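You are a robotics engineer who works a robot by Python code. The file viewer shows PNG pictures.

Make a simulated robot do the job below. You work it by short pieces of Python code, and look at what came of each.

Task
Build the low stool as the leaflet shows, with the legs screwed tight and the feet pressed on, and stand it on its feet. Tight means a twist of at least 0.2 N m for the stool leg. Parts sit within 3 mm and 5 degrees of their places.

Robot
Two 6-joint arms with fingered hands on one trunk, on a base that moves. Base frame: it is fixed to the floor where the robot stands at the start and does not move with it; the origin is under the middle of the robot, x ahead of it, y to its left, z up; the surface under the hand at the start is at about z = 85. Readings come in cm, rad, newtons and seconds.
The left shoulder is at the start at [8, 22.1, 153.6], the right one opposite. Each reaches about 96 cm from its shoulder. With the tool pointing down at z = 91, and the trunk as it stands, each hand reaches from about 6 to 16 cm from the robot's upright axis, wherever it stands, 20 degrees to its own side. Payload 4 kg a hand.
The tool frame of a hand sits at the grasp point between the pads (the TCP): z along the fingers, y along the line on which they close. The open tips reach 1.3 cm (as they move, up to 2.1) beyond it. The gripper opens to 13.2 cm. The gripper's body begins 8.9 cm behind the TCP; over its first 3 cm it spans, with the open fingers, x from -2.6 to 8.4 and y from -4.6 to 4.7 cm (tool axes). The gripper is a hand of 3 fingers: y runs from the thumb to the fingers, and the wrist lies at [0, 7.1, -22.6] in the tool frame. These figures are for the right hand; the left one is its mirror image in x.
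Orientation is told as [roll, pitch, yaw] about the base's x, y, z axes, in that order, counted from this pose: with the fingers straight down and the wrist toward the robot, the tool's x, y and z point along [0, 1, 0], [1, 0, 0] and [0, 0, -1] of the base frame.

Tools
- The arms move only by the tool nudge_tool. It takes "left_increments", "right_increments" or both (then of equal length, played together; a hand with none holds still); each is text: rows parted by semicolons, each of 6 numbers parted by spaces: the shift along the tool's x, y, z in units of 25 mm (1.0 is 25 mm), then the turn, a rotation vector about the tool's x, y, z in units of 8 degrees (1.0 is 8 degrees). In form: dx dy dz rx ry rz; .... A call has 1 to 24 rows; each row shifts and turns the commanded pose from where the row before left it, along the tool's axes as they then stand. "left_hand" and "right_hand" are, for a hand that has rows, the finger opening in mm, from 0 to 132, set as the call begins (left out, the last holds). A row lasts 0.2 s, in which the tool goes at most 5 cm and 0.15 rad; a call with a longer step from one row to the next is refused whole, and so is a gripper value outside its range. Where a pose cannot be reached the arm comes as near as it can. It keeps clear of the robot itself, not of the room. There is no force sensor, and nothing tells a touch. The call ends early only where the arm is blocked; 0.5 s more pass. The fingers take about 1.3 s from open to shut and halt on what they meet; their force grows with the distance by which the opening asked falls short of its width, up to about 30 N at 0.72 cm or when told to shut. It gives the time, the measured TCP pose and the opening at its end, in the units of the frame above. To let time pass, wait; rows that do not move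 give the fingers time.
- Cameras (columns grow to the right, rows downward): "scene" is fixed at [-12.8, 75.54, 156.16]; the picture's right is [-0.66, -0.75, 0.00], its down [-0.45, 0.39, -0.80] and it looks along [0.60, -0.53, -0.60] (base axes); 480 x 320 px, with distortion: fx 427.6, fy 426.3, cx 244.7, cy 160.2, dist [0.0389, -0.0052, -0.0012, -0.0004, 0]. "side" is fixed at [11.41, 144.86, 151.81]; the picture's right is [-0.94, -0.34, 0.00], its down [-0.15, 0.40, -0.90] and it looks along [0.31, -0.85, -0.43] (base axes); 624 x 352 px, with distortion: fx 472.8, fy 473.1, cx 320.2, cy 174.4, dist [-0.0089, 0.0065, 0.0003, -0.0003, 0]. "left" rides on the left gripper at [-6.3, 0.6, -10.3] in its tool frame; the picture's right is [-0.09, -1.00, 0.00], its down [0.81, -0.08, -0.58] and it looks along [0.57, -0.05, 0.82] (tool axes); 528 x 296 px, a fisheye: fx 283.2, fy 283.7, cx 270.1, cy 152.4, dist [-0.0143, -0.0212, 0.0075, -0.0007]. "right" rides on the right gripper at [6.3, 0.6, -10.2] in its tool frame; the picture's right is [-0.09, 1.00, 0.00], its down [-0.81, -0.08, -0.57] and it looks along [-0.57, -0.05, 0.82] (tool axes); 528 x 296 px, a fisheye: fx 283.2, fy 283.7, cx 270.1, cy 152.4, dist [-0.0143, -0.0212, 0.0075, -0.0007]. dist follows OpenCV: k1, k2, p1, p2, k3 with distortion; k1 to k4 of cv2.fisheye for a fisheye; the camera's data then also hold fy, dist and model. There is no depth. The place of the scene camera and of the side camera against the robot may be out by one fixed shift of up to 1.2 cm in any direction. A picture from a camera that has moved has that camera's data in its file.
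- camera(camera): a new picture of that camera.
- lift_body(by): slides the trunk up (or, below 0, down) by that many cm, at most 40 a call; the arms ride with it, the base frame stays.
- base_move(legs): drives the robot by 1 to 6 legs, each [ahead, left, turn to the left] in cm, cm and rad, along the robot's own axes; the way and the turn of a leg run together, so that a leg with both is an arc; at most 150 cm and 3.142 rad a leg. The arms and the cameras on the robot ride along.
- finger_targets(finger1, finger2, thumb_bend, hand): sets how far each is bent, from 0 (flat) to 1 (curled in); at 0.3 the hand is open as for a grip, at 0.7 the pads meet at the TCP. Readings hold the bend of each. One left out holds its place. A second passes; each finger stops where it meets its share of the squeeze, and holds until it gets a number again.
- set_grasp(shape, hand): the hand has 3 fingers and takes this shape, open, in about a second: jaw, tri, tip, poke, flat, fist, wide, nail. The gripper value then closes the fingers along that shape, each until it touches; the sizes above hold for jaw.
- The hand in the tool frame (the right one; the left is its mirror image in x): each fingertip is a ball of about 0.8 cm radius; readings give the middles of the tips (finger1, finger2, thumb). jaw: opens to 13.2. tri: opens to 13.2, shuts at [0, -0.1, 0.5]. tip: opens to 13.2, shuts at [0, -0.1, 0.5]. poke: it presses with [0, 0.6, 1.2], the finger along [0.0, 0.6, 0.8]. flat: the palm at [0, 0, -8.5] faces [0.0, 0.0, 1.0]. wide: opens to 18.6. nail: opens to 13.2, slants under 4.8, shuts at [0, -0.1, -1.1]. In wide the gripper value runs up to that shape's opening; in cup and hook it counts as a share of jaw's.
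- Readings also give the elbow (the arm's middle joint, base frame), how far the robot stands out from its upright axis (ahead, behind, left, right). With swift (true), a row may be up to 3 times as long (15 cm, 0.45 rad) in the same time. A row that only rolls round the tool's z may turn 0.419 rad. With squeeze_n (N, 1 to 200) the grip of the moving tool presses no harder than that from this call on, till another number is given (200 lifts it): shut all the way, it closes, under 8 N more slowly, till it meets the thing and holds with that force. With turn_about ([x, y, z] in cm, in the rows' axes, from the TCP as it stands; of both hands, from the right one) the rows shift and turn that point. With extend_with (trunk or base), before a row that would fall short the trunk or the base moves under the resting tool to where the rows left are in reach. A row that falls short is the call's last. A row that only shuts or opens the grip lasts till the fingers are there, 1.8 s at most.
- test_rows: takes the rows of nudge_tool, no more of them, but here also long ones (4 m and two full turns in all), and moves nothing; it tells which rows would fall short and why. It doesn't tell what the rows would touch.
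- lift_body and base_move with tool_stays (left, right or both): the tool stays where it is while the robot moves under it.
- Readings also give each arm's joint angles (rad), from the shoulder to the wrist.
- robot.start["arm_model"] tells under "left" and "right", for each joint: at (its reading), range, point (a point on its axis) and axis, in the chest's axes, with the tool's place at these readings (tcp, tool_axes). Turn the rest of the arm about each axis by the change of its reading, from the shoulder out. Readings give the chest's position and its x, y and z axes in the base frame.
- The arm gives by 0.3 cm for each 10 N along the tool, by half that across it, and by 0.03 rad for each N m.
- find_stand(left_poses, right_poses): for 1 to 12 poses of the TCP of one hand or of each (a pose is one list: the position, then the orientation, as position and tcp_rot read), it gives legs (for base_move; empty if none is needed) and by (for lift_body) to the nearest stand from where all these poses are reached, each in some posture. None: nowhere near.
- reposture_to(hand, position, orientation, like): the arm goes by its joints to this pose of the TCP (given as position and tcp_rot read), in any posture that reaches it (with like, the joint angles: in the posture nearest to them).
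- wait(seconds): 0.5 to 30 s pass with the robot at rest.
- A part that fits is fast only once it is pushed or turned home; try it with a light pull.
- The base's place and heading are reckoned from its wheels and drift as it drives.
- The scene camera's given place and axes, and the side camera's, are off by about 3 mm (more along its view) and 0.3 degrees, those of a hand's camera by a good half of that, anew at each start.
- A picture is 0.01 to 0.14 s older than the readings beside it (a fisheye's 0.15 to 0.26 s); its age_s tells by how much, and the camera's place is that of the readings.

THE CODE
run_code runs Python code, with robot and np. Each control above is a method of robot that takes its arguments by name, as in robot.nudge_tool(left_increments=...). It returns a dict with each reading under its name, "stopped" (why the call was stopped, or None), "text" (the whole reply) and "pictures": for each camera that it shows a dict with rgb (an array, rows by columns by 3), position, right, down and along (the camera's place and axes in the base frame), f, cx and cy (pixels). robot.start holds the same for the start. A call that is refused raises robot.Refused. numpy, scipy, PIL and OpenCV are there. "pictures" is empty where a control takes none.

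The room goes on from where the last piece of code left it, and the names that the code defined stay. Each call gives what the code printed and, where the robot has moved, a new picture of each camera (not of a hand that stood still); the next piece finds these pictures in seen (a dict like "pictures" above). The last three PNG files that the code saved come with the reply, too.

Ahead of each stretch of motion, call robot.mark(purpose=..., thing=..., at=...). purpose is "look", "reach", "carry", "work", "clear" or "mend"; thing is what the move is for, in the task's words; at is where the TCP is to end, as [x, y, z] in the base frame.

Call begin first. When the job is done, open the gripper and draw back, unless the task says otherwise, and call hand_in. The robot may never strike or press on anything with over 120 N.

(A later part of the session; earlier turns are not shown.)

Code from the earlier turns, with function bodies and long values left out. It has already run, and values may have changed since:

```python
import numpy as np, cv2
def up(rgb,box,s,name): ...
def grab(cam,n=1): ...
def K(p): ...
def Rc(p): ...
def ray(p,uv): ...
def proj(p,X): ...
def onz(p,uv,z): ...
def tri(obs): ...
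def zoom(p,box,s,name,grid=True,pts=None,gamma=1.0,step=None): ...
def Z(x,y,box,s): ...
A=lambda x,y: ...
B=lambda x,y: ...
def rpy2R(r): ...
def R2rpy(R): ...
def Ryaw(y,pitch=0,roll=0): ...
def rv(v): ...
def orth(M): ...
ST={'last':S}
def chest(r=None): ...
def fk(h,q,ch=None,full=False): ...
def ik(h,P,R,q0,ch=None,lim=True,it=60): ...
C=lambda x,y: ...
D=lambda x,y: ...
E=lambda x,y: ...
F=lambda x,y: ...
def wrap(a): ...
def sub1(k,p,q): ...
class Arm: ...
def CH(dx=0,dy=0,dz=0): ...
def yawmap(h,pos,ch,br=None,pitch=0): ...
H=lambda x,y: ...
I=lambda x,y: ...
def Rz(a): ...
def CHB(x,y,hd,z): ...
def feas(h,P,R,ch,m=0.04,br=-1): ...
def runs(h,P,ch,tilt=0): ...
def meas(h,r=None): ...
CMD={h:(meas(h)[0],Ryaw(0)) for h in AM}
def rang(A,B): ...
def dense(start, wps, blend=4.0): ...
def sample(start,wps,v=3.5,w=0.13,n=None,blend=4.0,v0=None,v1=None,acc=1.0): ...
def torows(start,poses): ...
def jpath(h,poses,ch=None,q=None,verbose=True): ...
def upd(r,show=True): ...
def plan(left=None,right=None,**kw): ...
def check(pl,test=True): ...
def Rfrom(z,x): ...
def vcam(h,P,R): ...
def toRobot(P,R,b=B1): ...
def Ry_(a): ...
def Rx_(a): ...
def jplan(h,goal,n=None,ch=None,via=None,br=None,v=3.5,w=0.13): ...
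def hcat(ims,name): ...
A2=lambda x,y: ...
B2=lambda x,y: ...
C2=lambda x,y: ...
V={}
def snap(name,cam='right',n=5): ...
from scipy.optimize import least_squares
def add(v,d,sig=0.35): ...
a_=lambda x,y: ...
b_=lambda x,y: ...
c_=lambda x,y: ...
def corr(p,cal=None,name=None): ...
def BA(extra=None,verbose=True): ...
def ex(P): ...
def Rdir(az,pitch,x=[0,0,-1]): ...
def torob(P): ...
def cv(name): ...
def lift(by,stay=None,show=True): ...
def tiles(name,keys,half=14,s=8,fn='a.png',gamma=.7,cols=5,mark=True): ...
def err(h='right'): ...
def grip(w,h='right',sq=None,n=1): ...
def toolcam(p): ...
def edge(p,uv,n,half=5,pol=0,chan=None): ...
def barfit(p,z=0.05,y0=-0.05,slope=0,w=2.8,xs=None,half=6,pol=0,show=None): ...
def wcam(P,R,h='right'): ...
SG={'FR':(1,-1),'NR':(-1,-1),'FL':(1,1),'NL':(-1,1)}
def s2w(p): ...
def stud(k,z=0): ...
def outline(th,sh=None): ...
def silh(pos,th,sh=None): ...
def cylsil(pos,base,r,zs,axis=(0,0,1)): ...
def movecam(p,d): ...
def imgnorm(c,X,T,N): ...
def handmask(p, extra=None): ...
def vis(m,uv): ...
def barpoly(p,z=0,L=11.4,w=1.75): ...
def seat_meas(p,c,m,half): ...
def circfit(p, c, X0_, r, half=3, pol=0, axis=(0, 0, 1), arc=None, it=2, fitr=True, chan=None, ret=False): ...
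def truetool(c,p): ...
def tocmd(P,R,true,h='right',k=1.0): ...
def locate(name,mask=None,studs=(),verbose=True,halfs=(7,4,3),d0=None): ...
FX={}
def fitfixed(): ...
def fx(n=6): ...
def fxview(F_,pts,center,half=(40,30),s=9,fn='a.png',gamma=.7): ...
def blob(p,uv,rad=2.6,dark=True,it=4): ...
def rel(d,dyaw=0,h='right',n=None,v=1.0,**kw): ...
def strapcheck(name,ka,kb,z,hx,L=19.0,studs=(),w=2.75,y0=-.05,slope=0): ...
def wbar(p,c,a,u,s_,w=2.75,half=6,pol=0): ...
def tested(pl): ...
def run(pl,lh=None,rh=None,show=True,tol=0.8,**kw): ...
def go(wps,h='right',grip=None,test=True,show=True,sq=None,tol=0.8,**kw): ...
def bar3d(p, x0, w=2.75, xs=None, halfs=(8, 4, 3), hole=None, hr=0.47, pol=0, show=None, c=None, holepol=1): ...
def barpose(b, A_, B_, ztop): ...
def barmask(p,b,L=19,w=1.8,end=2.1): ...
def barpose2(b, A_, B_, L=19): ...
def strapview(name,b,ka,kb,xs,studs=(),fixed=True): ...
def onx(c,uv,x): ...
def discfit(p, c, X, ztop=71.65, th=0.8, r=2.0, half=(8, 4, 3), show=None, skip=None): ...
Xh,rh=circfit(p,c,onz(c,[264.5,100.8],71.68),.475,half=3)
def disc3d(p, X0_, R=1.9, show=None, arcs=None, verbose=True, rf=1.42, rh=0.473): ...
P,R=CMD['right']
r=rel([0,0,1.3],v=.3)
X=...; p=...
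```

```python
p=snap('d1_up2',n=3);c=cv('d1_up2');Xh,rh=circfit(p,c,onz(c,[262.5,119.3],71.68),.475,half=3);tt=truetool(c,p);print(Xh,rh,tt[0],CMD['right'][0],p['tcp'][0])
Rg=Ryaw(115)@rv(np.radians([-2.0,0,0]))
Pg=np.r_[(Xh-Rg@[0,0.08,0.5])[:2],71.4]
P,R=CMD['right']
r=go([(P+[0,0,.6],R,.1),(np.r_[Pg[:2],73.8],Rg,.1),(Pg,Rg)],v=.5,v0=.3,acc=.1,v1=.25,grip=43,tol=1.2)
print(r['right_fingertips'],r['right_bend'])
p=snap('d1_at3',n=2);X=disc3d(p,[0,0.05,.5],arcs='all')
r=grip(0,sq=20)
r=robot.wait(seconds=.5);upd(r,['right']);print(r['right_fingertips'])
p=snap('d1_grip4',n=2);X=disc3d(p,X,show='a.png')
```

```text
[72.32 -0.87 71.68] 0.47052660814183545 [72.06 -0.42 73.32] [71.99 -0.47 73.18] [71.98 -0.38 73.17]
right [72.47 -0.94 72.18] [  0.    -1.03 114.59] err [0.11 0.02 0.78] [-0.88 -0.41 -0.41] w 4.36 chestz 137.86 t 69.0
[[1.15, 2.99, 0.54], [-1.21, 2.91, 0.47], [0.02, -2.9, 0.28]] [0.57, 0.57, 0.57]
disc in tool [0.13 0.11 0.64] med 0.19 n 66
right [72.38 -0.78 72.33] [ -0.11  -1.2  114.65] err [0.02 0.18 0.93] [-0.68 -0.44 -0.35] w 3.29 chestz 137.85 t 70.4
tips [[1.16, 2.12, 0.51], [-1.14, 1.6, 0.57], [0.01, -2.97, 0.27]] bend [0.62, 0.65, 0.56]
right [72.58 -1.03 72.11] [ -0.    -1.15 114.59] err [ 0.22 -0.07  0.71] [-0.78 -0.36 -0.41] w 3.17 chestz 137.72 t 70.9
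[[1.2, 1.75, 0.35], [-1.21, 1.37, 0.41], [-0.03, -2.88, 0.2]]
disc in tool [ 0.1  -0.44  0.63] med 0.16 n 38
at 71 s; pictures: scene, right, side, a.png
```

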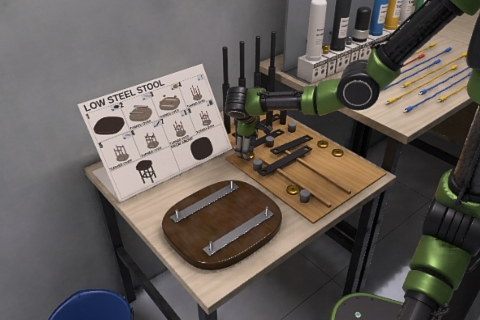

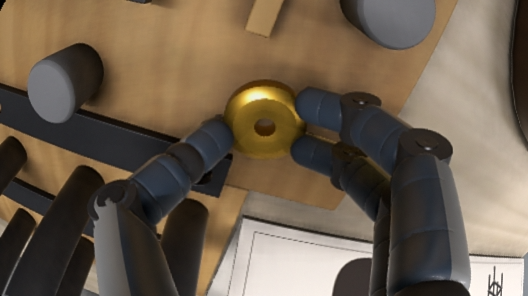

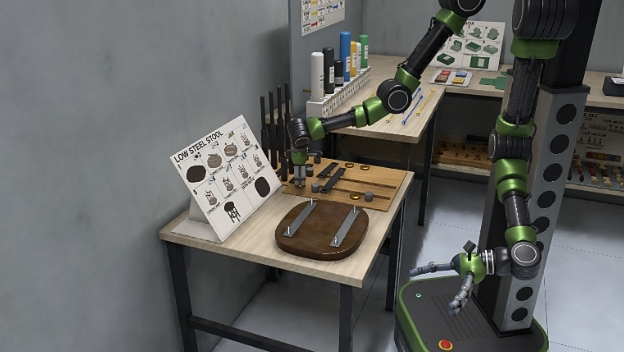

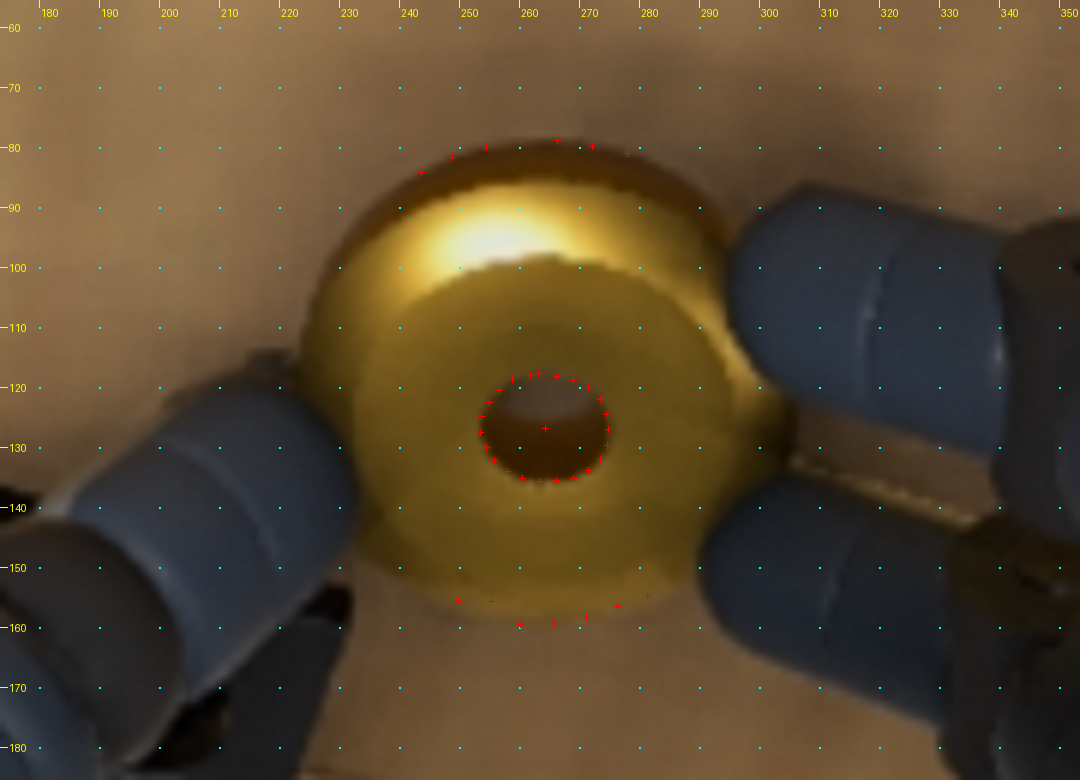

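```python
P,R=CMD['right']
r=go([(P+[0,0,1.7],R)],v=.3,v0=.2,sq=9,grip=0,tol=1.2);print(r['right_fingertips'],r['right_bend'])
p=snap('d1_up3',n=1);zoom(p,(180,50,360,190),6,'a.png')
```

```text
right [72.28 -0.92 73.02] [  0.06  -2.01 114.99] err [-0.08  0.04 -0.08] [-0.02  0.05 -0.01] w 1.99 chestz 137.69 t 72.7
[[1.23, 1.02, 0.39], [-1.27, 0.8, 0.32], [-0.07, -2.02, 0.18]] [0.69, 0.71, 0.62]
at 73 s; pictures: scene, right, side, a.png
```

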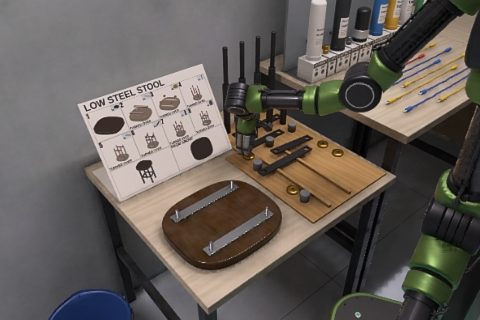

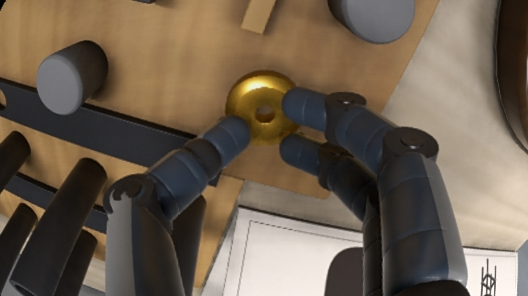

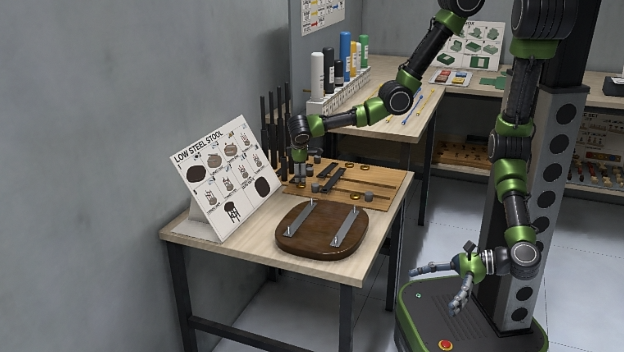

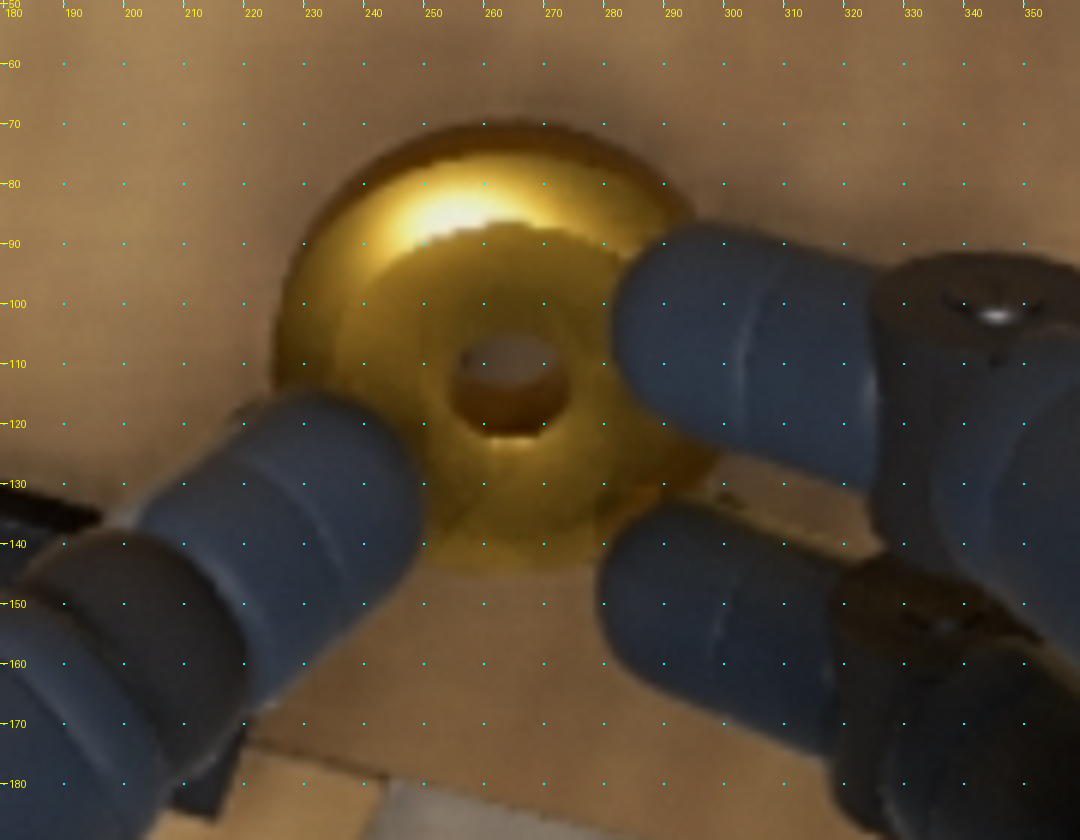

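```python
p=snap('d1_up4',n=4);c=cv('d1_up4');Xh,rh=circfit(p,c,onz(c,[264.3,113.3],71.68),.475,half=3);tt=truetool(c,p);print(Xh,rh,tt[0],CMD['right'][0],p['tcp'][0])
def wline(p,c,A_,B_,out,n=20,half=6,pol=0,chan=None,it=2):
    A_=np.array(A_,float);B_=np.array(B_,float);u=(B_-A_)/np.linalg.norm(B_-A_);out=np.array(out,float)
    for k in range(it):
        X=A_+np.outer(np.linspace(0,1,n),B_-A_);a,nn=imgnorm(c,X,np.tile(u,(n,1)),np.tile(out,(n,1)));e=np.array([edge(p,a[i],nn[i],half,pol,chan)[0] for i in range(n)])
        Y=onz(c,e,A_[2]);t=np.linspace(0,1,n);d=(Y-X)@out;k_=np.ones(n,bool)
        for j in range(3):f=np.polyfit(t[k_],d[k_],1);r_=d-np.polyval(f,t);k_=np.abs(r_)<max(.02,2*np.median(np.abs(r_)))
        A_=A_+out*f[1];B_=B_+out*(f[0]+f[1]);half=3
    return A_,B_
for v in ['d1_pre','d1_at','d1_up4']:
    cc=cv(v);print(v,wline(V[v],cc,[68,4.65,70.67],[71.0 if v=='d1_up4' else 73,4.6,70.67],[0,1,0],chan=[-.5,0,.85],pol=1),wline(V[v],cc,[77.2,-.5,70.67],[77.2,3.5,70.67],[1,0,0],chan=[-.5,0,.85],pol=1))
zoom(p,(170,0,450,240),4.5,'a.png',gamma=.7,pts=proj(c,[Xh,[77.2,4.5,70.67],[76.45,3.75,70.67]]))
# tray thickness from the fixed cameras
F_=fx(8);hcat([zoom(V['scene'],(285,200,335,230),14,None,pts=proj(FX['scene'],[[37.8,5.07,70.67],[37.8,5.07,70.37],[42,5.0,70.67],[42,5.0,70.37]]))],'b.png')
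```

```text
[72.48 -1.32 71.68] 0.47973988736554796 [72.49 -0.88 73.4 ] [72.36 -0.96 73.1 ] [72.28 -0.92 73.02]
d1_pre (array([68.  ,  4.93, 70.67]), array([73.  ,  4.35, 70.67])) (array([77.25, -0.5 , 70.67]), array([77.32,  3.5 , 70.67]))
d1_at (array([68.  ,  4.73, 70.67]), array([73.  ,  4.51, 70.67])) (array([77.37, -0.5 , 70.67]), array([77.45,  3.5 , 70.67]))
d1_up4 (array([68.  ,  4.89, 70.67]), array([71.  ,  4.83, 70.67])) (array([77.48, -0.5 , 70.67]), array([77.56,  3.5 , 70.67]))
at 73 s; pictures: a.png, b.png
```

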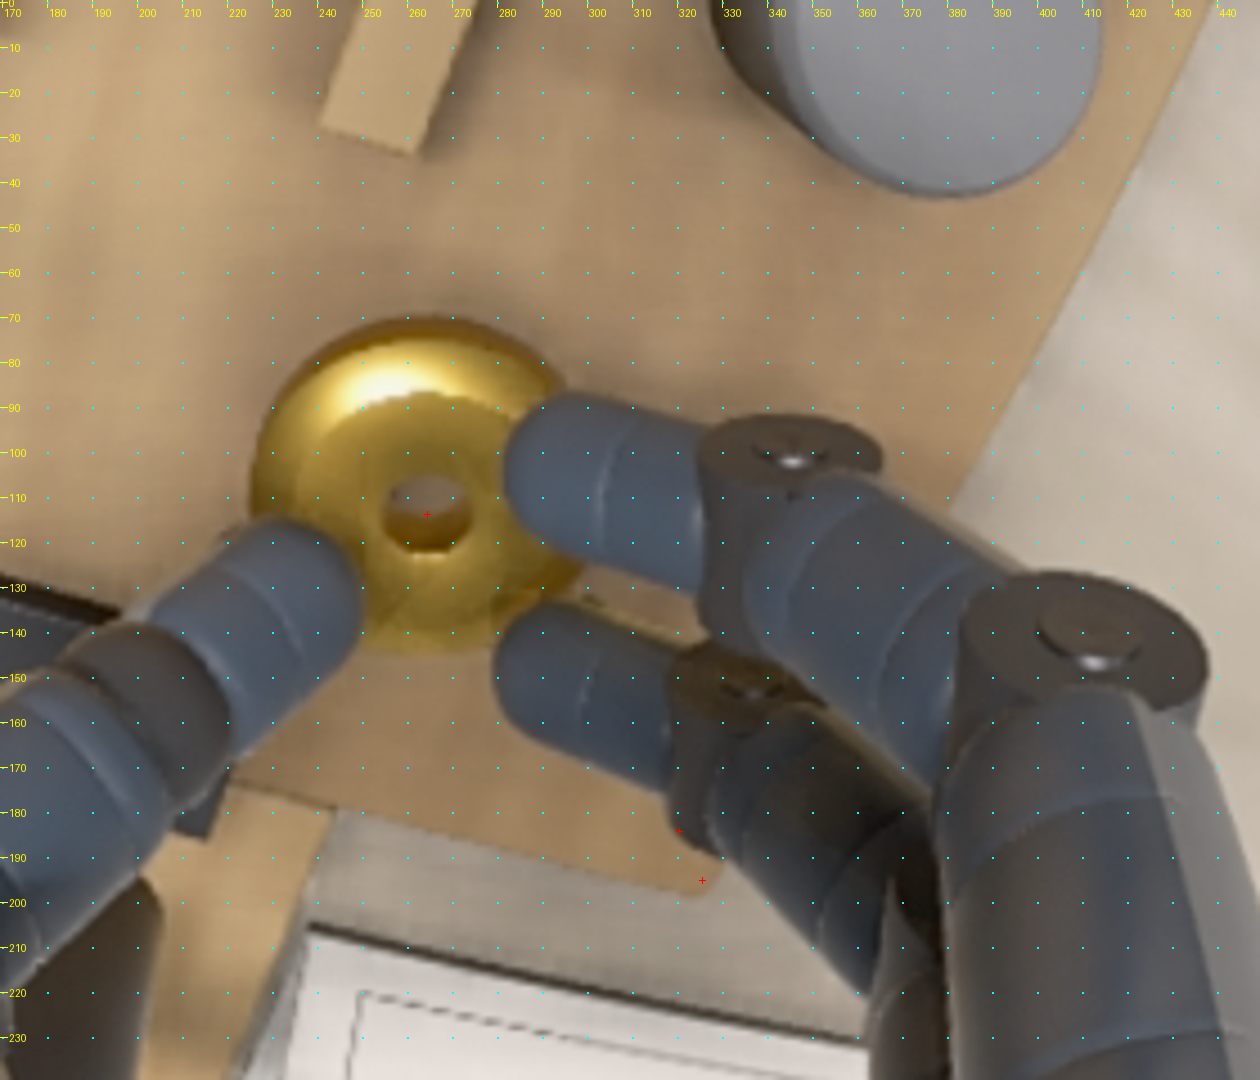

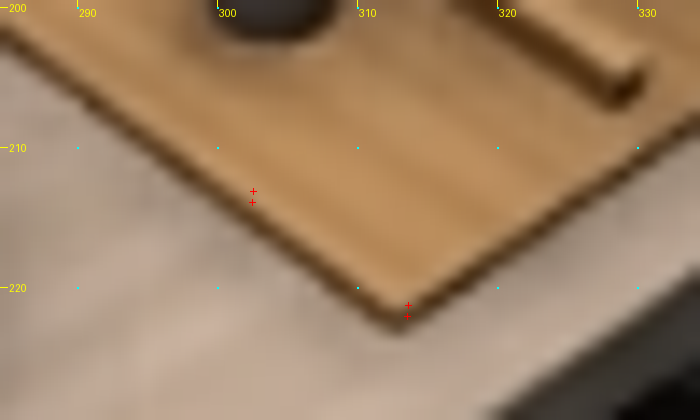

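```python
Rg=Ryaw(123)@rv(np.radians([-1.3,0,0]))
Pg=np.r_[(Xh-[0.1,0,0]-Rg@[0,0.1,0.5])[:2],72.15]
P,R=CMD['right']
r=go([(P+[0,0,.6],R,.1),(np.r_[Pg[:2],73.6],Rg,.1),(Pg,Rg)],v=.5,v0=.3,acc=.1,v1=.25,grip=43,sq=5)
r=grip(0,sq=5,n=2)
robot.mark(purpose='work',thing='first brass disc, slid to the tray corner',at=[76.7,3.9,72.2])
r=rel([4.25,5.2,0.03],v=.8);print(r['right_fingertips'])
p=snap('d1_cor',n=3);c=cv('d1_cor');X=disc3d(p,[0,0,.6]);tt=truetool(c,p);print(tt[0]+tt[1]@X)
zoom(p,(170,0,420,240),4.5,'a.png',gamma=.7,pts=proj(c,[[77.55,4.7,70.67],[77.5,1,70.67],[73,4.75,70.67]]))
```

```text
right [72.42 -1.42 72.25] [  0.06  -1.15 122.5 ] err [-0.02 -0.01  0.1 ] [-0.16 -0.04 -0.5 ] w 4.33 chestz 137.73 t 74.7
right [72.52 -1.39 72.43] [  0.    -1.03 122.5 ] err [0.08 0.02 0.28] [-0.23 -0.15 -0.5 ] w 2.88 chestz 137.72 t 76.3
tips [[1.18, 2.17, 0.45], [-1.2, 1.92, 0.54], [0.06, -2.47, 0.4]] bend [0.61, 0.63, 0.6]
right n 9 min margin 0.35 maxstep 0.13 bad [8] qend [-0.02  0.74  0.    0.39 -0.73 -1.22 -1.31]
Traceback (most recent call last):
  File "code57", line 8, in <module>
    r=rel([4.25,5.2,0.03],v=.8);print(r['right_fingertips'])
  File "code30", line 3, in rel
    P,R=CMD[h]; return go([(P+np.array(d,float),Rz(dyaw)@R)],h=h,v=v,v0=v,v1=min(v,.4),n=n,**kw)
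                       ~~^^^^^^^^^^^^^^^^^^^^^^^^^^^^^^^^^^^^^^^^^^^^^^^^^^^^^^^^^^^^^^^^^^^^^^^
  File "code38", line 25, in go
    if bad or mj>0.6: jpath(h,pl[h]); raise RuntimeError('path')
                                      ^^^^^^^^^^^^^^^^^^^^^^^^^^
RuntimeError: path
at 76 s; pictures: scene, right, side
```

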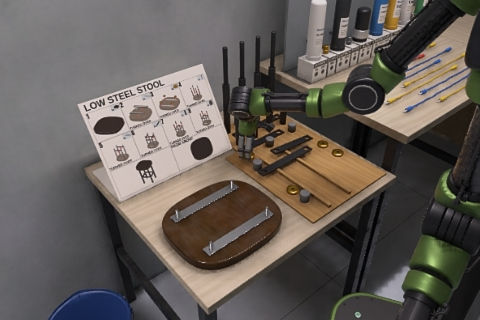

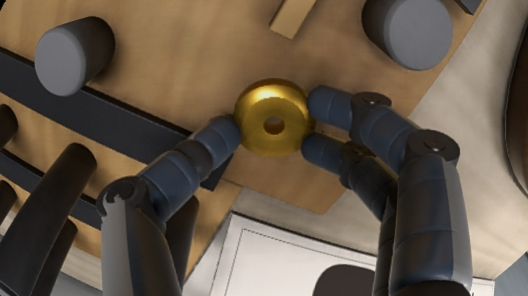

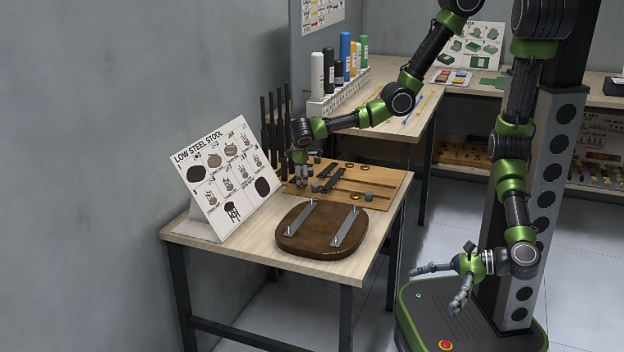

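```python
r=lift(-6,stay='right');print(r['right_fingertips'])
r=rel([4.25,5.2,0.03],v=.8);print(r['right_fingertips'])
p=snap('d1_cor',n=3);c=cv('d1_cor');X=disc3d(p,[0,0,.6]);tt=truetool(c,p);print(tt[0]+tt[1]@X)
zoom(p,(170,0,420,240),4.5,'a.png',gamma=.7,pts=proj(c,[[77.55,4.7,70.67],[77.5,1,70.67],[73,4.75,70.67]]))
```

```text
left [16.85 49.84 71.11] [-76.09  -0.06 138.08] err [-0.15 -0.16  0.11] [ 0.1  -0.02  0.08] w 13.19 chestz 131.75 t 77.9
right [72.49 -1.36 72.44] [  0.    -1.15 122.5 ] err [0.05 0.05 0.29] [-0.13 -0.08 -0.5 ] w 2.87 chestz 131.75 t 77.9
[[1.18, 2.17, 0.45], [-1.2, 1.92, 0.54], [0.06, -2.47, 0.4]]
right [76.69  3.74 72.14] [  0.    -1.26 122.61] err [-0.   -0.05 -0.04] [-0.03 -0.02 -0.39] w 2.87 chestz 131.76 t 80.2
[[1.18, 2.17, 0.45], [-1.2, 1.92, 0.54], [0.06, -2.47, 0.4]]
disc in tool [0.14 0.02 0.7 ] med 0.14 n 38
[76.61  3.85 71.73]
at 80 s; pictures: scene, right, left, side, a.png
```

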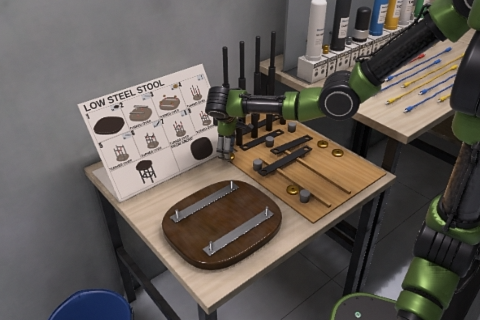

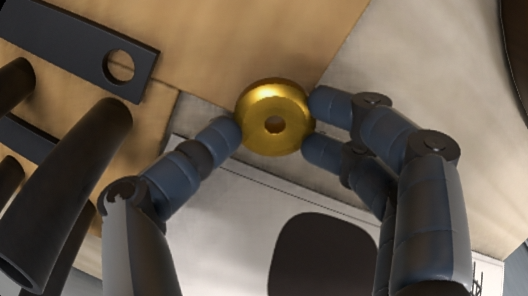

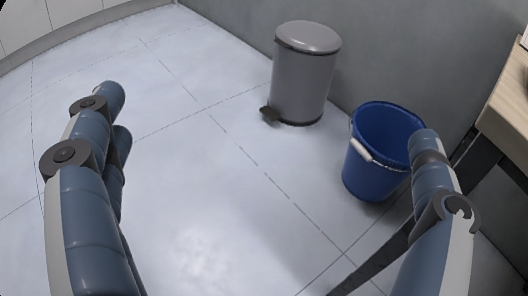

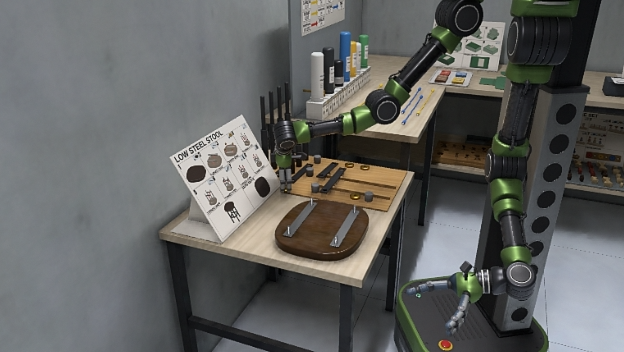

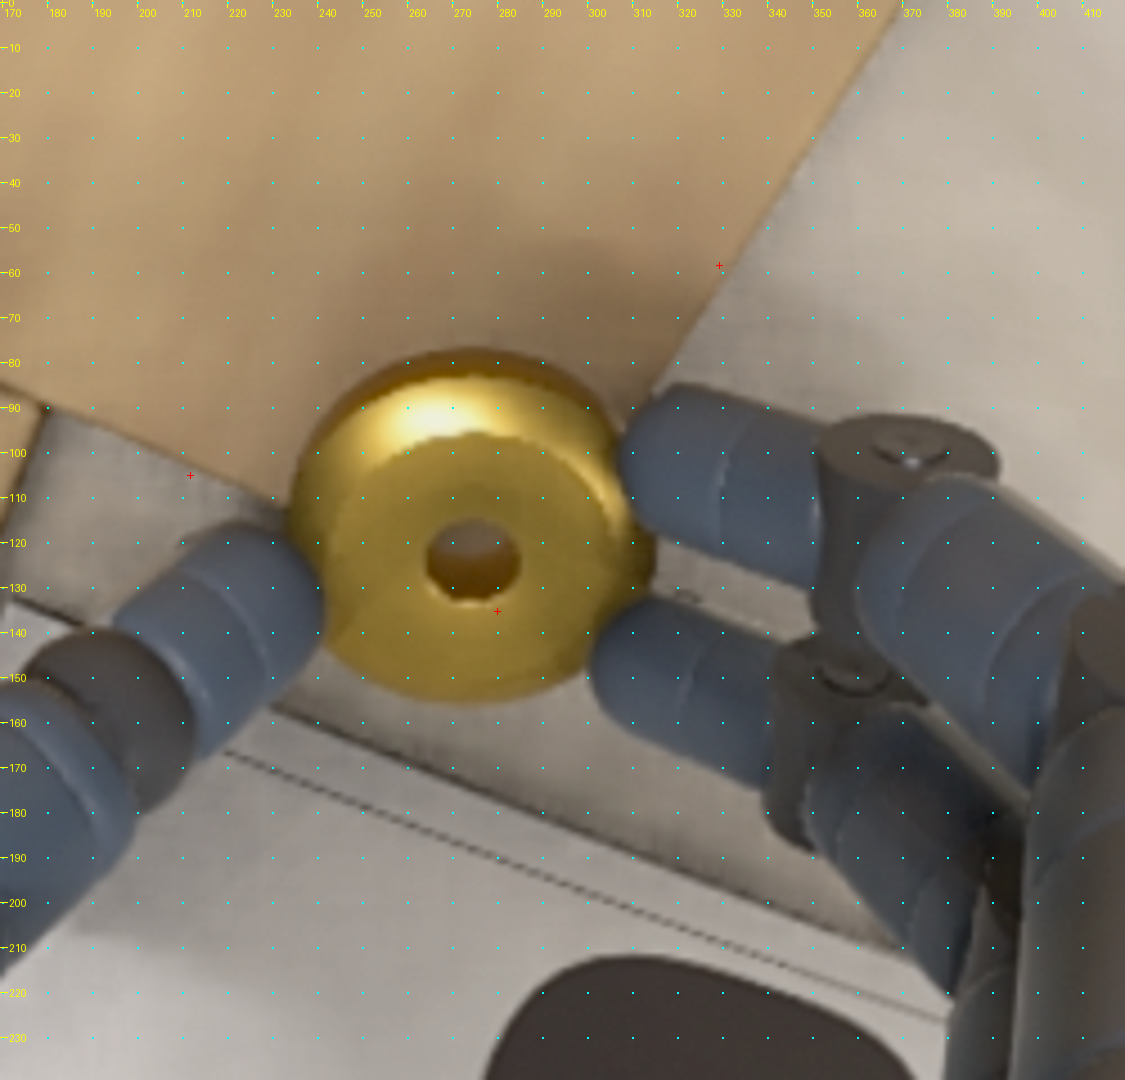

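```python
robot.mark(purpose='reach',thing='first brass disc',at=[76.7,3.8,71.9])
r=grip(41)
P,R=CMD['right']
r=go([(P+[-.03,.05,-.42],Rz(-2)@R)],v=.2,v0=.2);print(r['right_fingertips'])
p=snap('d1_c2',n=2);X=disc3d(p,[0.1,0,.25],arcs='all')
r=grip(0,sq=7,n=4)
p=snap('d1_c3',n=2);X=disc3d(p,X,show='a.png')
```

```text
right [76.66  3.88 72.17] [  0.    -1.38 122.61] err [-0.03  0.09 -0.01] [ 0.06  0.04 -0.39] w 4.07 chestz 131.76 t 81.4
tips [[1.24, 2.77, 0.5], [-1.17, 2.82, 0.46], [-0.04, -3.0, 0.42]] bend [0.58, 0.58, 0.57]
right [76.71  3.87 71.84] [  0.23  -1.38 120.66] err [0.05 0.03 0.08] [-0.05  0.24 -0.33] w 4.07 chestz 131.76 t 82.4
[[1.24, 2.77, 0.5], [-1.17, 2.82, 0.46], [-0.04, -3.0, 0.42]]
disc in tool [ 0.22 -0.07  0.16] med 0.20 n 67
right [76.72  3.87 71.81] [  0.23  -1.38 120.66] err [0.06 0.03 0.05] [-0.05  0.24 -0.33] w 2.81 chestz 131.72 t 83.8
tips [[1.19, 2.24, 0.61], [-1.2, 1.86, 0.6], [-0.03, -2.41, 0.42]] bend [0.61, 0.64, 0.6]
disc in tool [ 0.24 -0.04  0.18] med 0.15 n 38
at 84 s; pictures: scene, right, side, a.png
```

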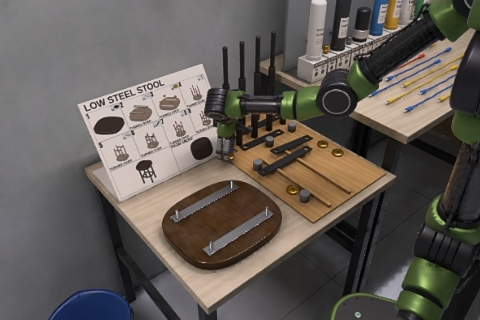

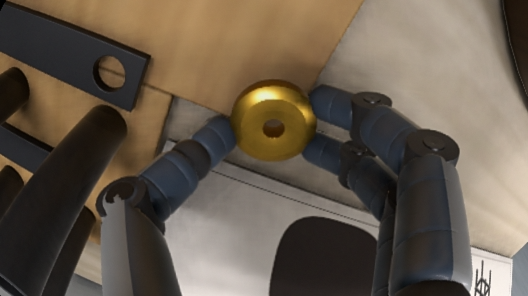

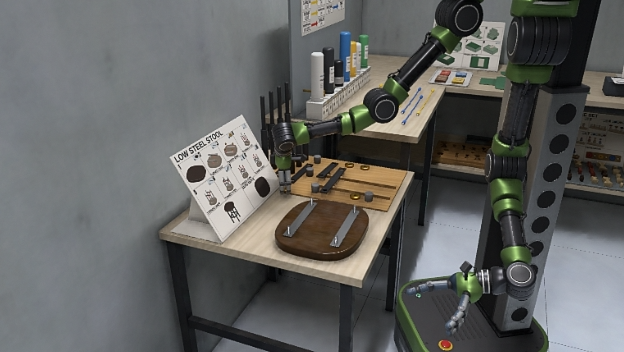

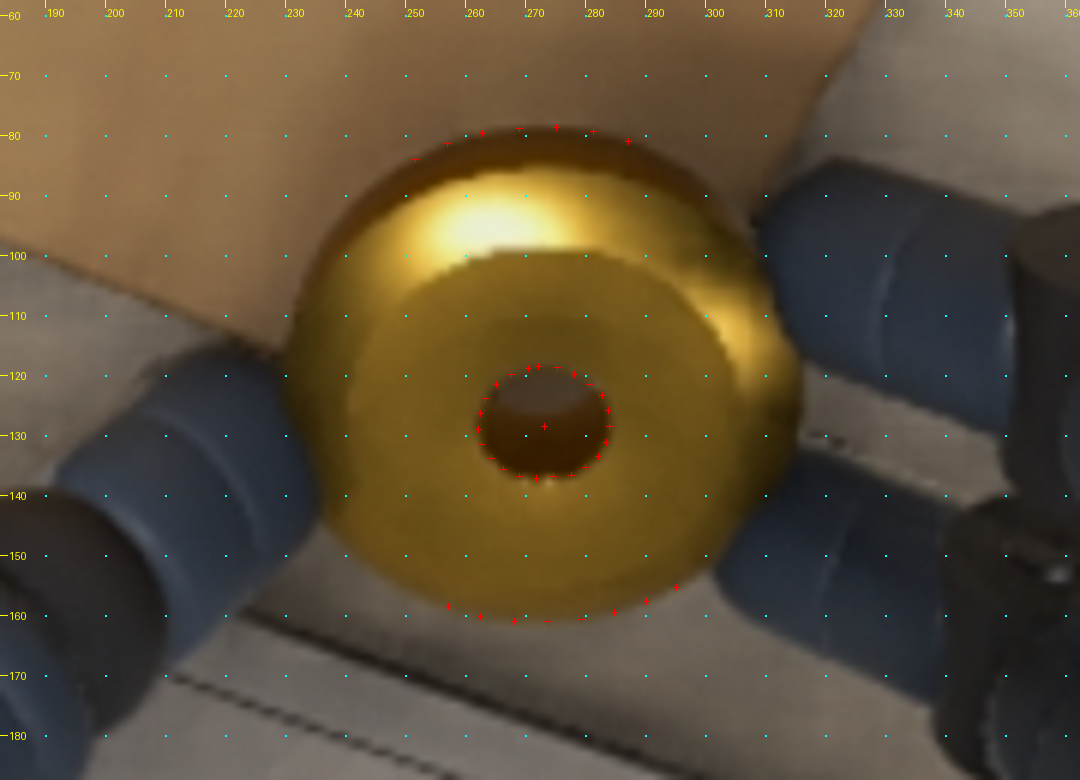

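```python
def aim(Xt,Xw,R): return np.array(Xw,float)-R@np.array(Xt)
R=CMD['right'][1];P=CMD['right'][0];Pt=aim(X,stud('FR',3+1.7),R)
robot.mark(purpose='carry',thing='first brass disc',at=[float(Pt[0]),float(Pt[1]),74.8])
r=go([(P+[-.4,.2,5.5],R,3),(Pt+[1.5,-1,1.2],R,2),(Pt,R)],v=2.8,v0=.5,v1=.5);print(r['right_fingertips'])
p=snap('d1_hov',n=4);X=disc3d(p,X)
def discmask(p,X):
    a_=np.radians(np.arange(0,360,15.));return handmask(p,proj(toolcam(p),X+np.c_[2.3*np.cos(a_),2.3*np.sin(a_),0*a_+.4]))
c,tt=locate('d1_hov',discmask(p,X));print('disc-stud',tt[0]+tt[1]@X-stud('FR',3))
zoom(p,(0,0,528,296),2.6,'a.png',gamma=.7,pts=np.r_[p['edges'],proj(c,[stud(k,z) for k in SG for z in (.4,3)])])
zoom(p,(215,30,335,170),7,'b.png',gamma=.8,pts=proj(c,[stud('FR',z) for z in (.4,3)]))
```

```text
right [62.15 14.99 77.77] [  0.23  -1.26 120.66] err [0.29 0.11 0.04] [-0.15  0.18 -0.33] w 2.89 chestz 131.69 t 86.6
[[1.23, 2.32, 0.62], [-1.2, 1.86, 0.6], [-0.03, -2.41, 0.42]]
disc in tool [0.2  0.04 0.27] med 0.12 n 38
loc d1_hov n 40 0 med 0.08 d [-0.07  0.05 -0.05] [0.03 0.04 0.05] sd [0.07 0.05 0.06] tool [62.   15.   77.82] [  0.24  -1.24 120.71]
disc-stud [0.15 0.21 1.7 ]
at 87 s; pictures: scene, right, side, a.png, b.png
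```

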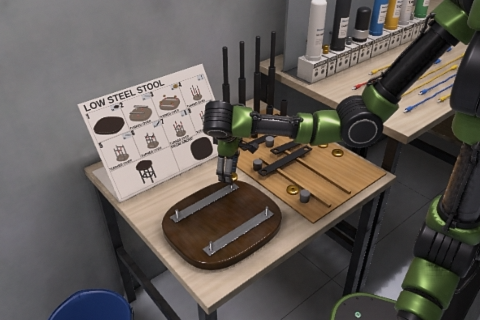

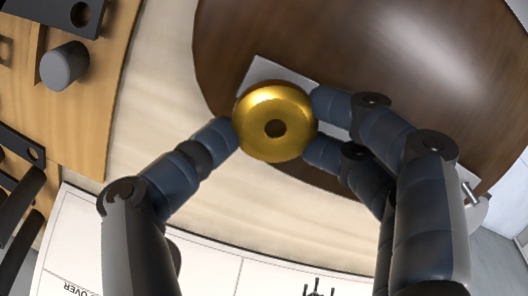

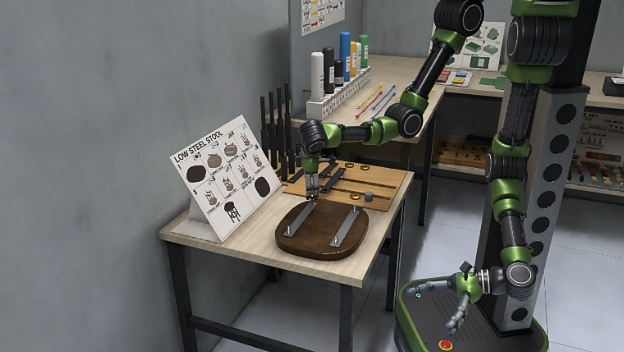

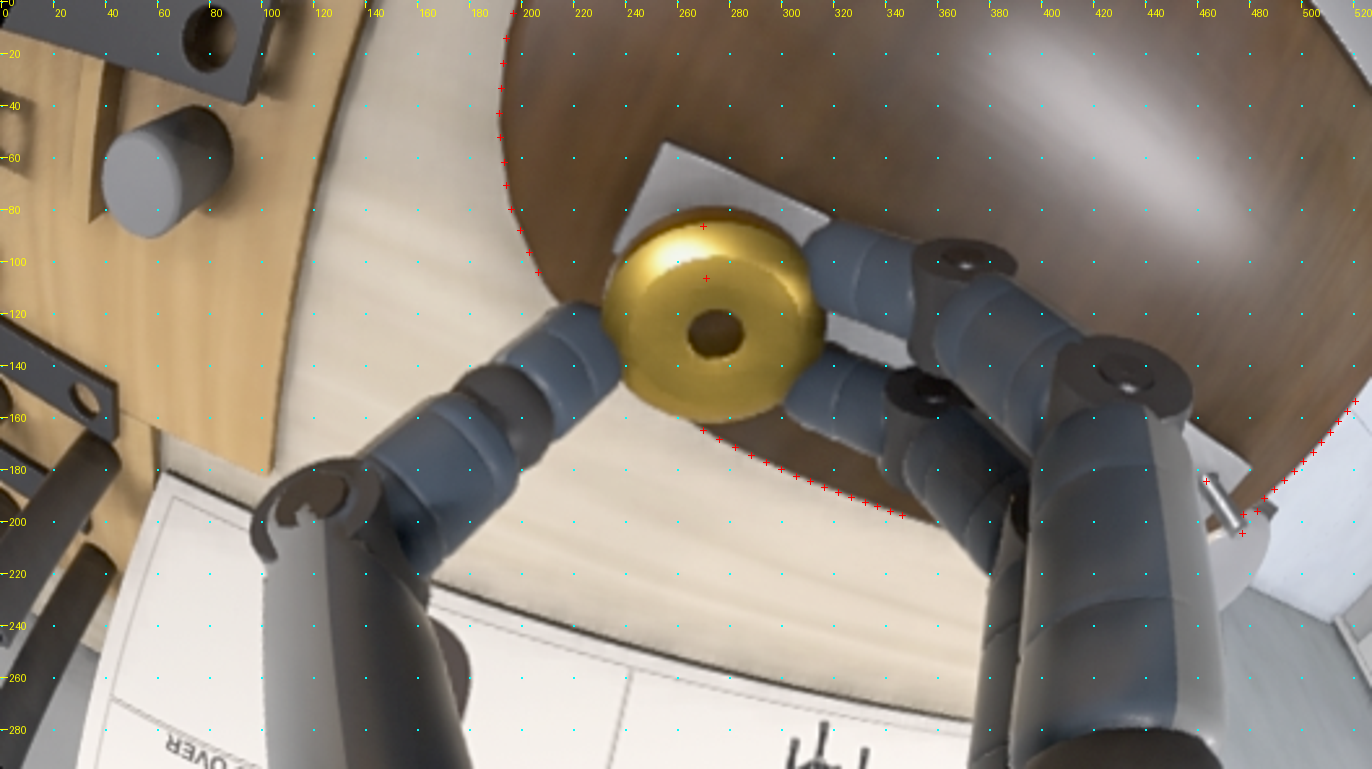

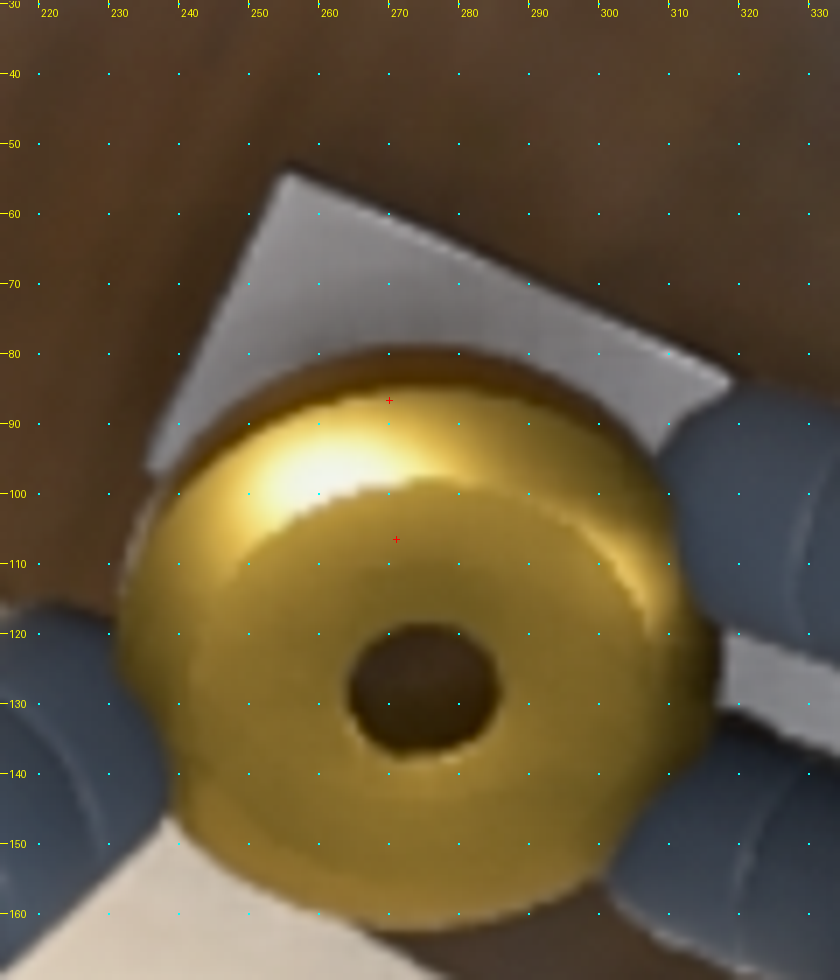

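```python
def discT(p,X0_,Rd=None,R=1.9,show=None,verbose=True,rh=.473,rf=1.42,prior=.04):
    # disc with free tilt in the tool frame; Rd: its frame (z down)
    c=toolcam(p);Rd0=np.eye(3) if Rd is None else Rd;x=np.r_[X0_,0,0];a_=np.radians(np.arange(0,360,6.));N=np.c_[np.cos(a_),np.sin(a_),0*a_];T=np.cross([0,0,1],N)
    im=p['f32'];gold=((im[...,0]>im[...,2]+12))
    fm=((im[...,2]>im[...,0]-2)&(im.mean(2)<120)).astype(np.uint8);fm=cv2.dilate(cv2.morphologyEx(fm,cv2.MORPH_OPEN,np.ones((5,5),np.uint8)),np.ones((7,7),np.uint8))
    fr=lambda x:Rd0@rv(np.r_[x[3:5],0])
    for h in (6,3.5,2.5):
        F_=fr(x);near=N@(F_.T@(c['position']-x[:3]))>R;dz=np.where(near,1.0,.24)[:,None]*[0,0,1];nr=np.where(N@(F_.T@(c['position']-x[:3]))>.7*np.linalg.norm((F_.T@(c['position']-x[:3]))[:2]))[0]
        M=np.r_[R*N+dz,rh*N[::2],R*N[nr]+[0,0,.24]];TT=np.r_[T,T[::2],T[nr]];NN=np.r_[N,N[::2],N[nr]];n1=len(N);n2=n1+len(N[::2])
        a,n=imgnorm(c,x[:3]+M@F_.T,TT@F_.T,NN@F_.T)
        e=[edge(p,a[i],n[i],h if i<n2 else 2.5,1 if i<n2 else -1,chan=[0,0,1.] if i<n1 else [.3,.9,0]) for i in range(len(a))];uv=np.array([y[0] for y in e]);gs=np.array([y[1] for y in e]);k=(gs>3)&vis(fm,a)
        k[n2:]=False
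        s=least_squares(lambda x:np.r_[(((proj(c,x[:3]+M@fr(x).T)-uv)*n).sum(1)/.3)[k],x[3:]/prior],x,loss='cauchy');x=s.x
    if verbose:print('disc in tool',x[:3],'tilt',np.degrees(x[3:]),'med %.2f n %d'%(np.median(np.abs(s.fun))*.3,k.sum()))
    if show:
        u=proj(c,x[:3]).astype(int);zoom(p,(u[0]-70,u[1]-60,u[0]+70,u[1]+55),7,show,pts=np.r_[uv[k],[proj(c,x[:3])]])
    return x[:3],fr(x)
for v in ['d1_c2','d1_c3','d1_hov']: X,Rd=discT(V[v],[.22,0,.17],show='b.png')
Xb=X+Rd@[0,0,1.0];e=tt[0]+tt[1]@Xb-stud('FR',3);print('hole bottom - stud top',e)
r=rel([-e[0],-e[1],.2-e[2]],n=2,v=.4)
def disccheck(name,k,X,Rd):
    p=snap(name,n=3);X,Rd=discT(p,X,Rd,show='b.png');c,tt=locate(name,discmask(p,X));e=tt[0]+tt[1]@(X+Rd@[0,0,1.0])-stud(k,3);print('hole bottom - stud top',e,'axis',tt[1]@Rd[:,2]);return X,Rd,tt,e
X,Rd,tt,e=disccheck('d1_h2','FR',X,None)
```

```text
disc in tool [ 0.22 -0.05  0.18] tilt [ 1.29 -0.82] med 0.13 n 86
disc in tool [ 0.24 -0.04  0.19] tilt [ 1.39 -1.24] med 0.07 n 71
disc in tool [0.21 0.04 0.25] tilt [ 5.62 -0.14] med 0.19 n 63
hole bottom - stud top [0.18 0.14 0.73]
right [61.9  14.99 77.18] [  0.11  -1.26 120.66] err [ 0.22  0.25 -0.02] [-0.09  0.08 -0.33] w 2.89 chestz 131.69 t 87.3
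disc in tool [0.19 0.04 0.27] tilt [1.72 1.3 ] med 0.13 n 61
loc d1_h2 n 44 0 med 0.11 d [-0.06  0.03 -0.01] [0.03 0.04 0.06] sd [0.07 0.05 0.06] tool [61.84 15.04 77.32] [  0.23  -1.34 120.72]
hole bottom - stud top [-0.03  0.23  0.2 ] axis [-0.02 -0.02 -1.  ]
at 87 s; pictures: scene, right, side, b.png
```

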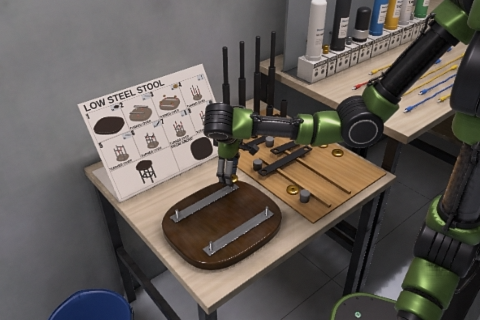

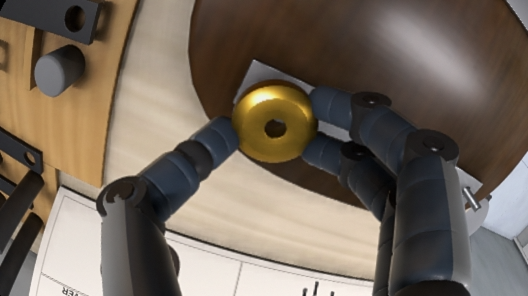

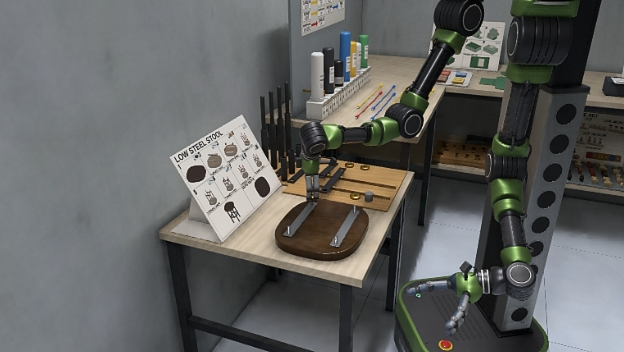

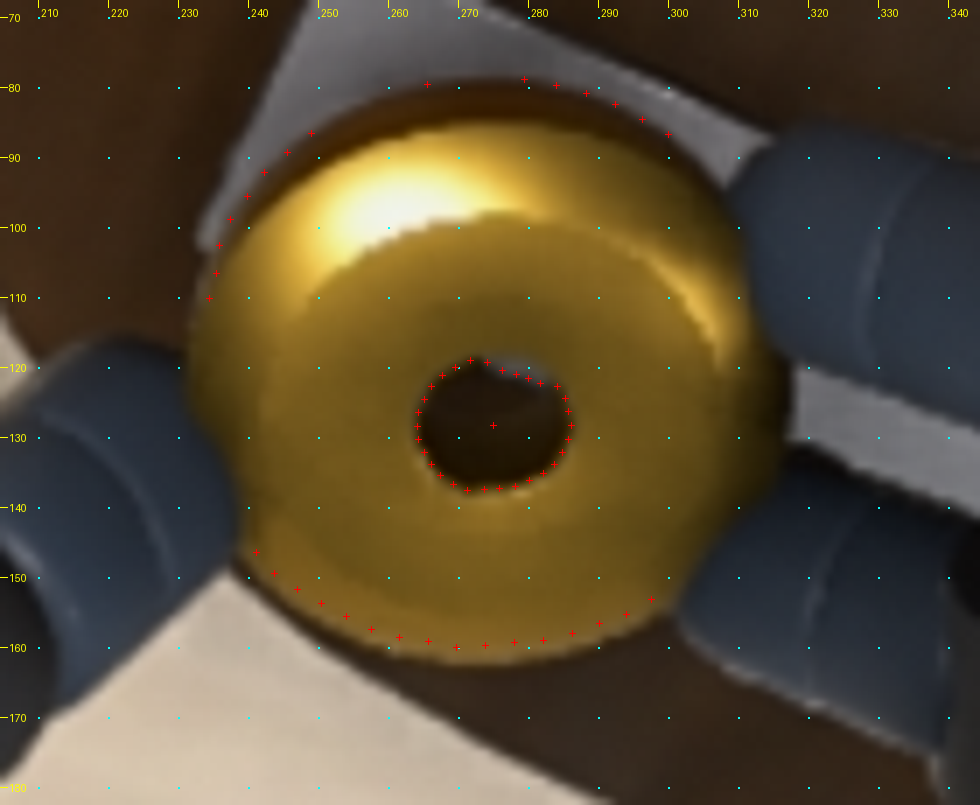

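```python
def discT(p,X0_,Rd=None,R=1.9,show=None,verbose=True,rh=.473,rf=1.42,prior=.03):
    c=toolcam(p);Rd0=np.eye(3) if Rd is None else Rd;x=np.r_[X0_,0,0];a_=np.radians(np.arange(0,360,6.));N=np.c_[np.cos(a_),np.sin(a_),0*a_];T=np.cross([0,0,1],N)
    im=p['f32']
    fm=((im[...,2]>im[...,0]-2)&(im.mean(2)<95)).astype(np.uint8);fm=cv2.dilate(cv2.morphologyEx(fm,cv2.MORPH_OPEN,np.ones((5,5),np.uint8)),np.ones((3,3),np.uint8))*0
    fr=lambda x:Rd0@rv(np.r_[x[3:5],0])
    for h in (6,3.5,2.5):
        F_=fr(x);near=N@(F_.T@(c['position']-x[:3]))>R;dz=np.where(near,1.0,.24)[:,None]*[0,0,1]
        M=np.r_[R*N+dz,rh*N[::2]];TT=np.r_[T,T[::2]];NN=np.r_[N,N[::2]];n1=len(N)
        a,n=imgnorm(c,x[:3]+M@F_.T,TT@F_.T,NN@F_.T)
        e=[edge(p,a[i],n[i],h,1,chan=[-.35,-.35,.8] if i<n1 else [.35,.5,-.7]) for i in range(len(a))];uv=np.array([y[0] for y in e]);gs=np.array([y[1] for y in e]);k=(gs>2.5)
        for tp in ST['last'][p['cam']+'_fingertips'] if 'tips' not in p else p['tips']:
            if np.linalg.norm(np.array(tp)-x[:3])<3.6 and tp[2]<x[2]+.25: k&=np.linalg.norm(a-proj(c,np.array(tp,float)),axis=1)>21
        s=least_squares(lambda x:np.r_[(((proj(c,x[:3]+M@fr(x).T)-uv)*n).sum(1)/.3)[k],x[3:]/prior],x,loss='cauchy');x=s.x
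    if verbose:print('disc in tool',x[:3],'tilt',np.degrees(x[3:]),'med %.2f n %d'%(np.median(np.abs(s.fun))*.3,k.sum()))
    if show:
        u=proj(c,x[:3]).astype(int);zoom(p,(u[0]-70,u[1]-60,u[0]+70,u[1]+55),7,show,pts=np.r_[uv[k],[proj(c,x[:3])]])
    return x[:3],fr(x)
for v in ['d1_c2','d1_c3','d1_hov','d1_h2']: X,Rd=discT(V[v],[.22,0,.17])
e=tt[0]+tt[1]@(X+Rd@[0,0,1.0])-stud('FR',3);print(e)
r=rel([-e[0],-e[1],-.05],n=2,v=.4)
X,Rd,tt,e=disccheck('d1_h3','FR',X,None)
```

```text
disc in tool [ 0.05 -0.06  0.5 ] tilt [ 1.72 -3.15] med 0.24 n 70
disc in tool [ 0.13 -0.05  0.39] tilt [ 1.61 -2.56] med 0.14 n 70
disc in tool [0.22 0.04 0.23] tilt [ 2.63 -2.74] med 0.15 n 82
disc in tool [0.22 0.04 0.24] tilt [ 2.97 -3.03] med 0.13 n 83
[0.02 0.24 0.24]
right [61.89 14.74 77.14] [  0.23  -1.26 120.66] err [ 0.23  0.24 -0.01] [-0.15  0.18 -0.33] w 2.89 chestz 131.69 t 87.9
disc in tool [0.22 0.04 0.22] tilt [ 2.84 -3.01] med 0.19 n 83
loc d1_h3 n 45 0 med 0.08 d [ 0.06  0.14 -0.1 ] [ 0.   -0.02  0.04] sd [0.06 0.05 0.06] tool [61.78 14.91 77.13] [  0.24  -1.35 120.79]
hole bottom - stud top [-0.05  0.11  0.06] axis [ 0.05  0.   -1.  ]
at 88 s; pictures: scene, side, b.png
```

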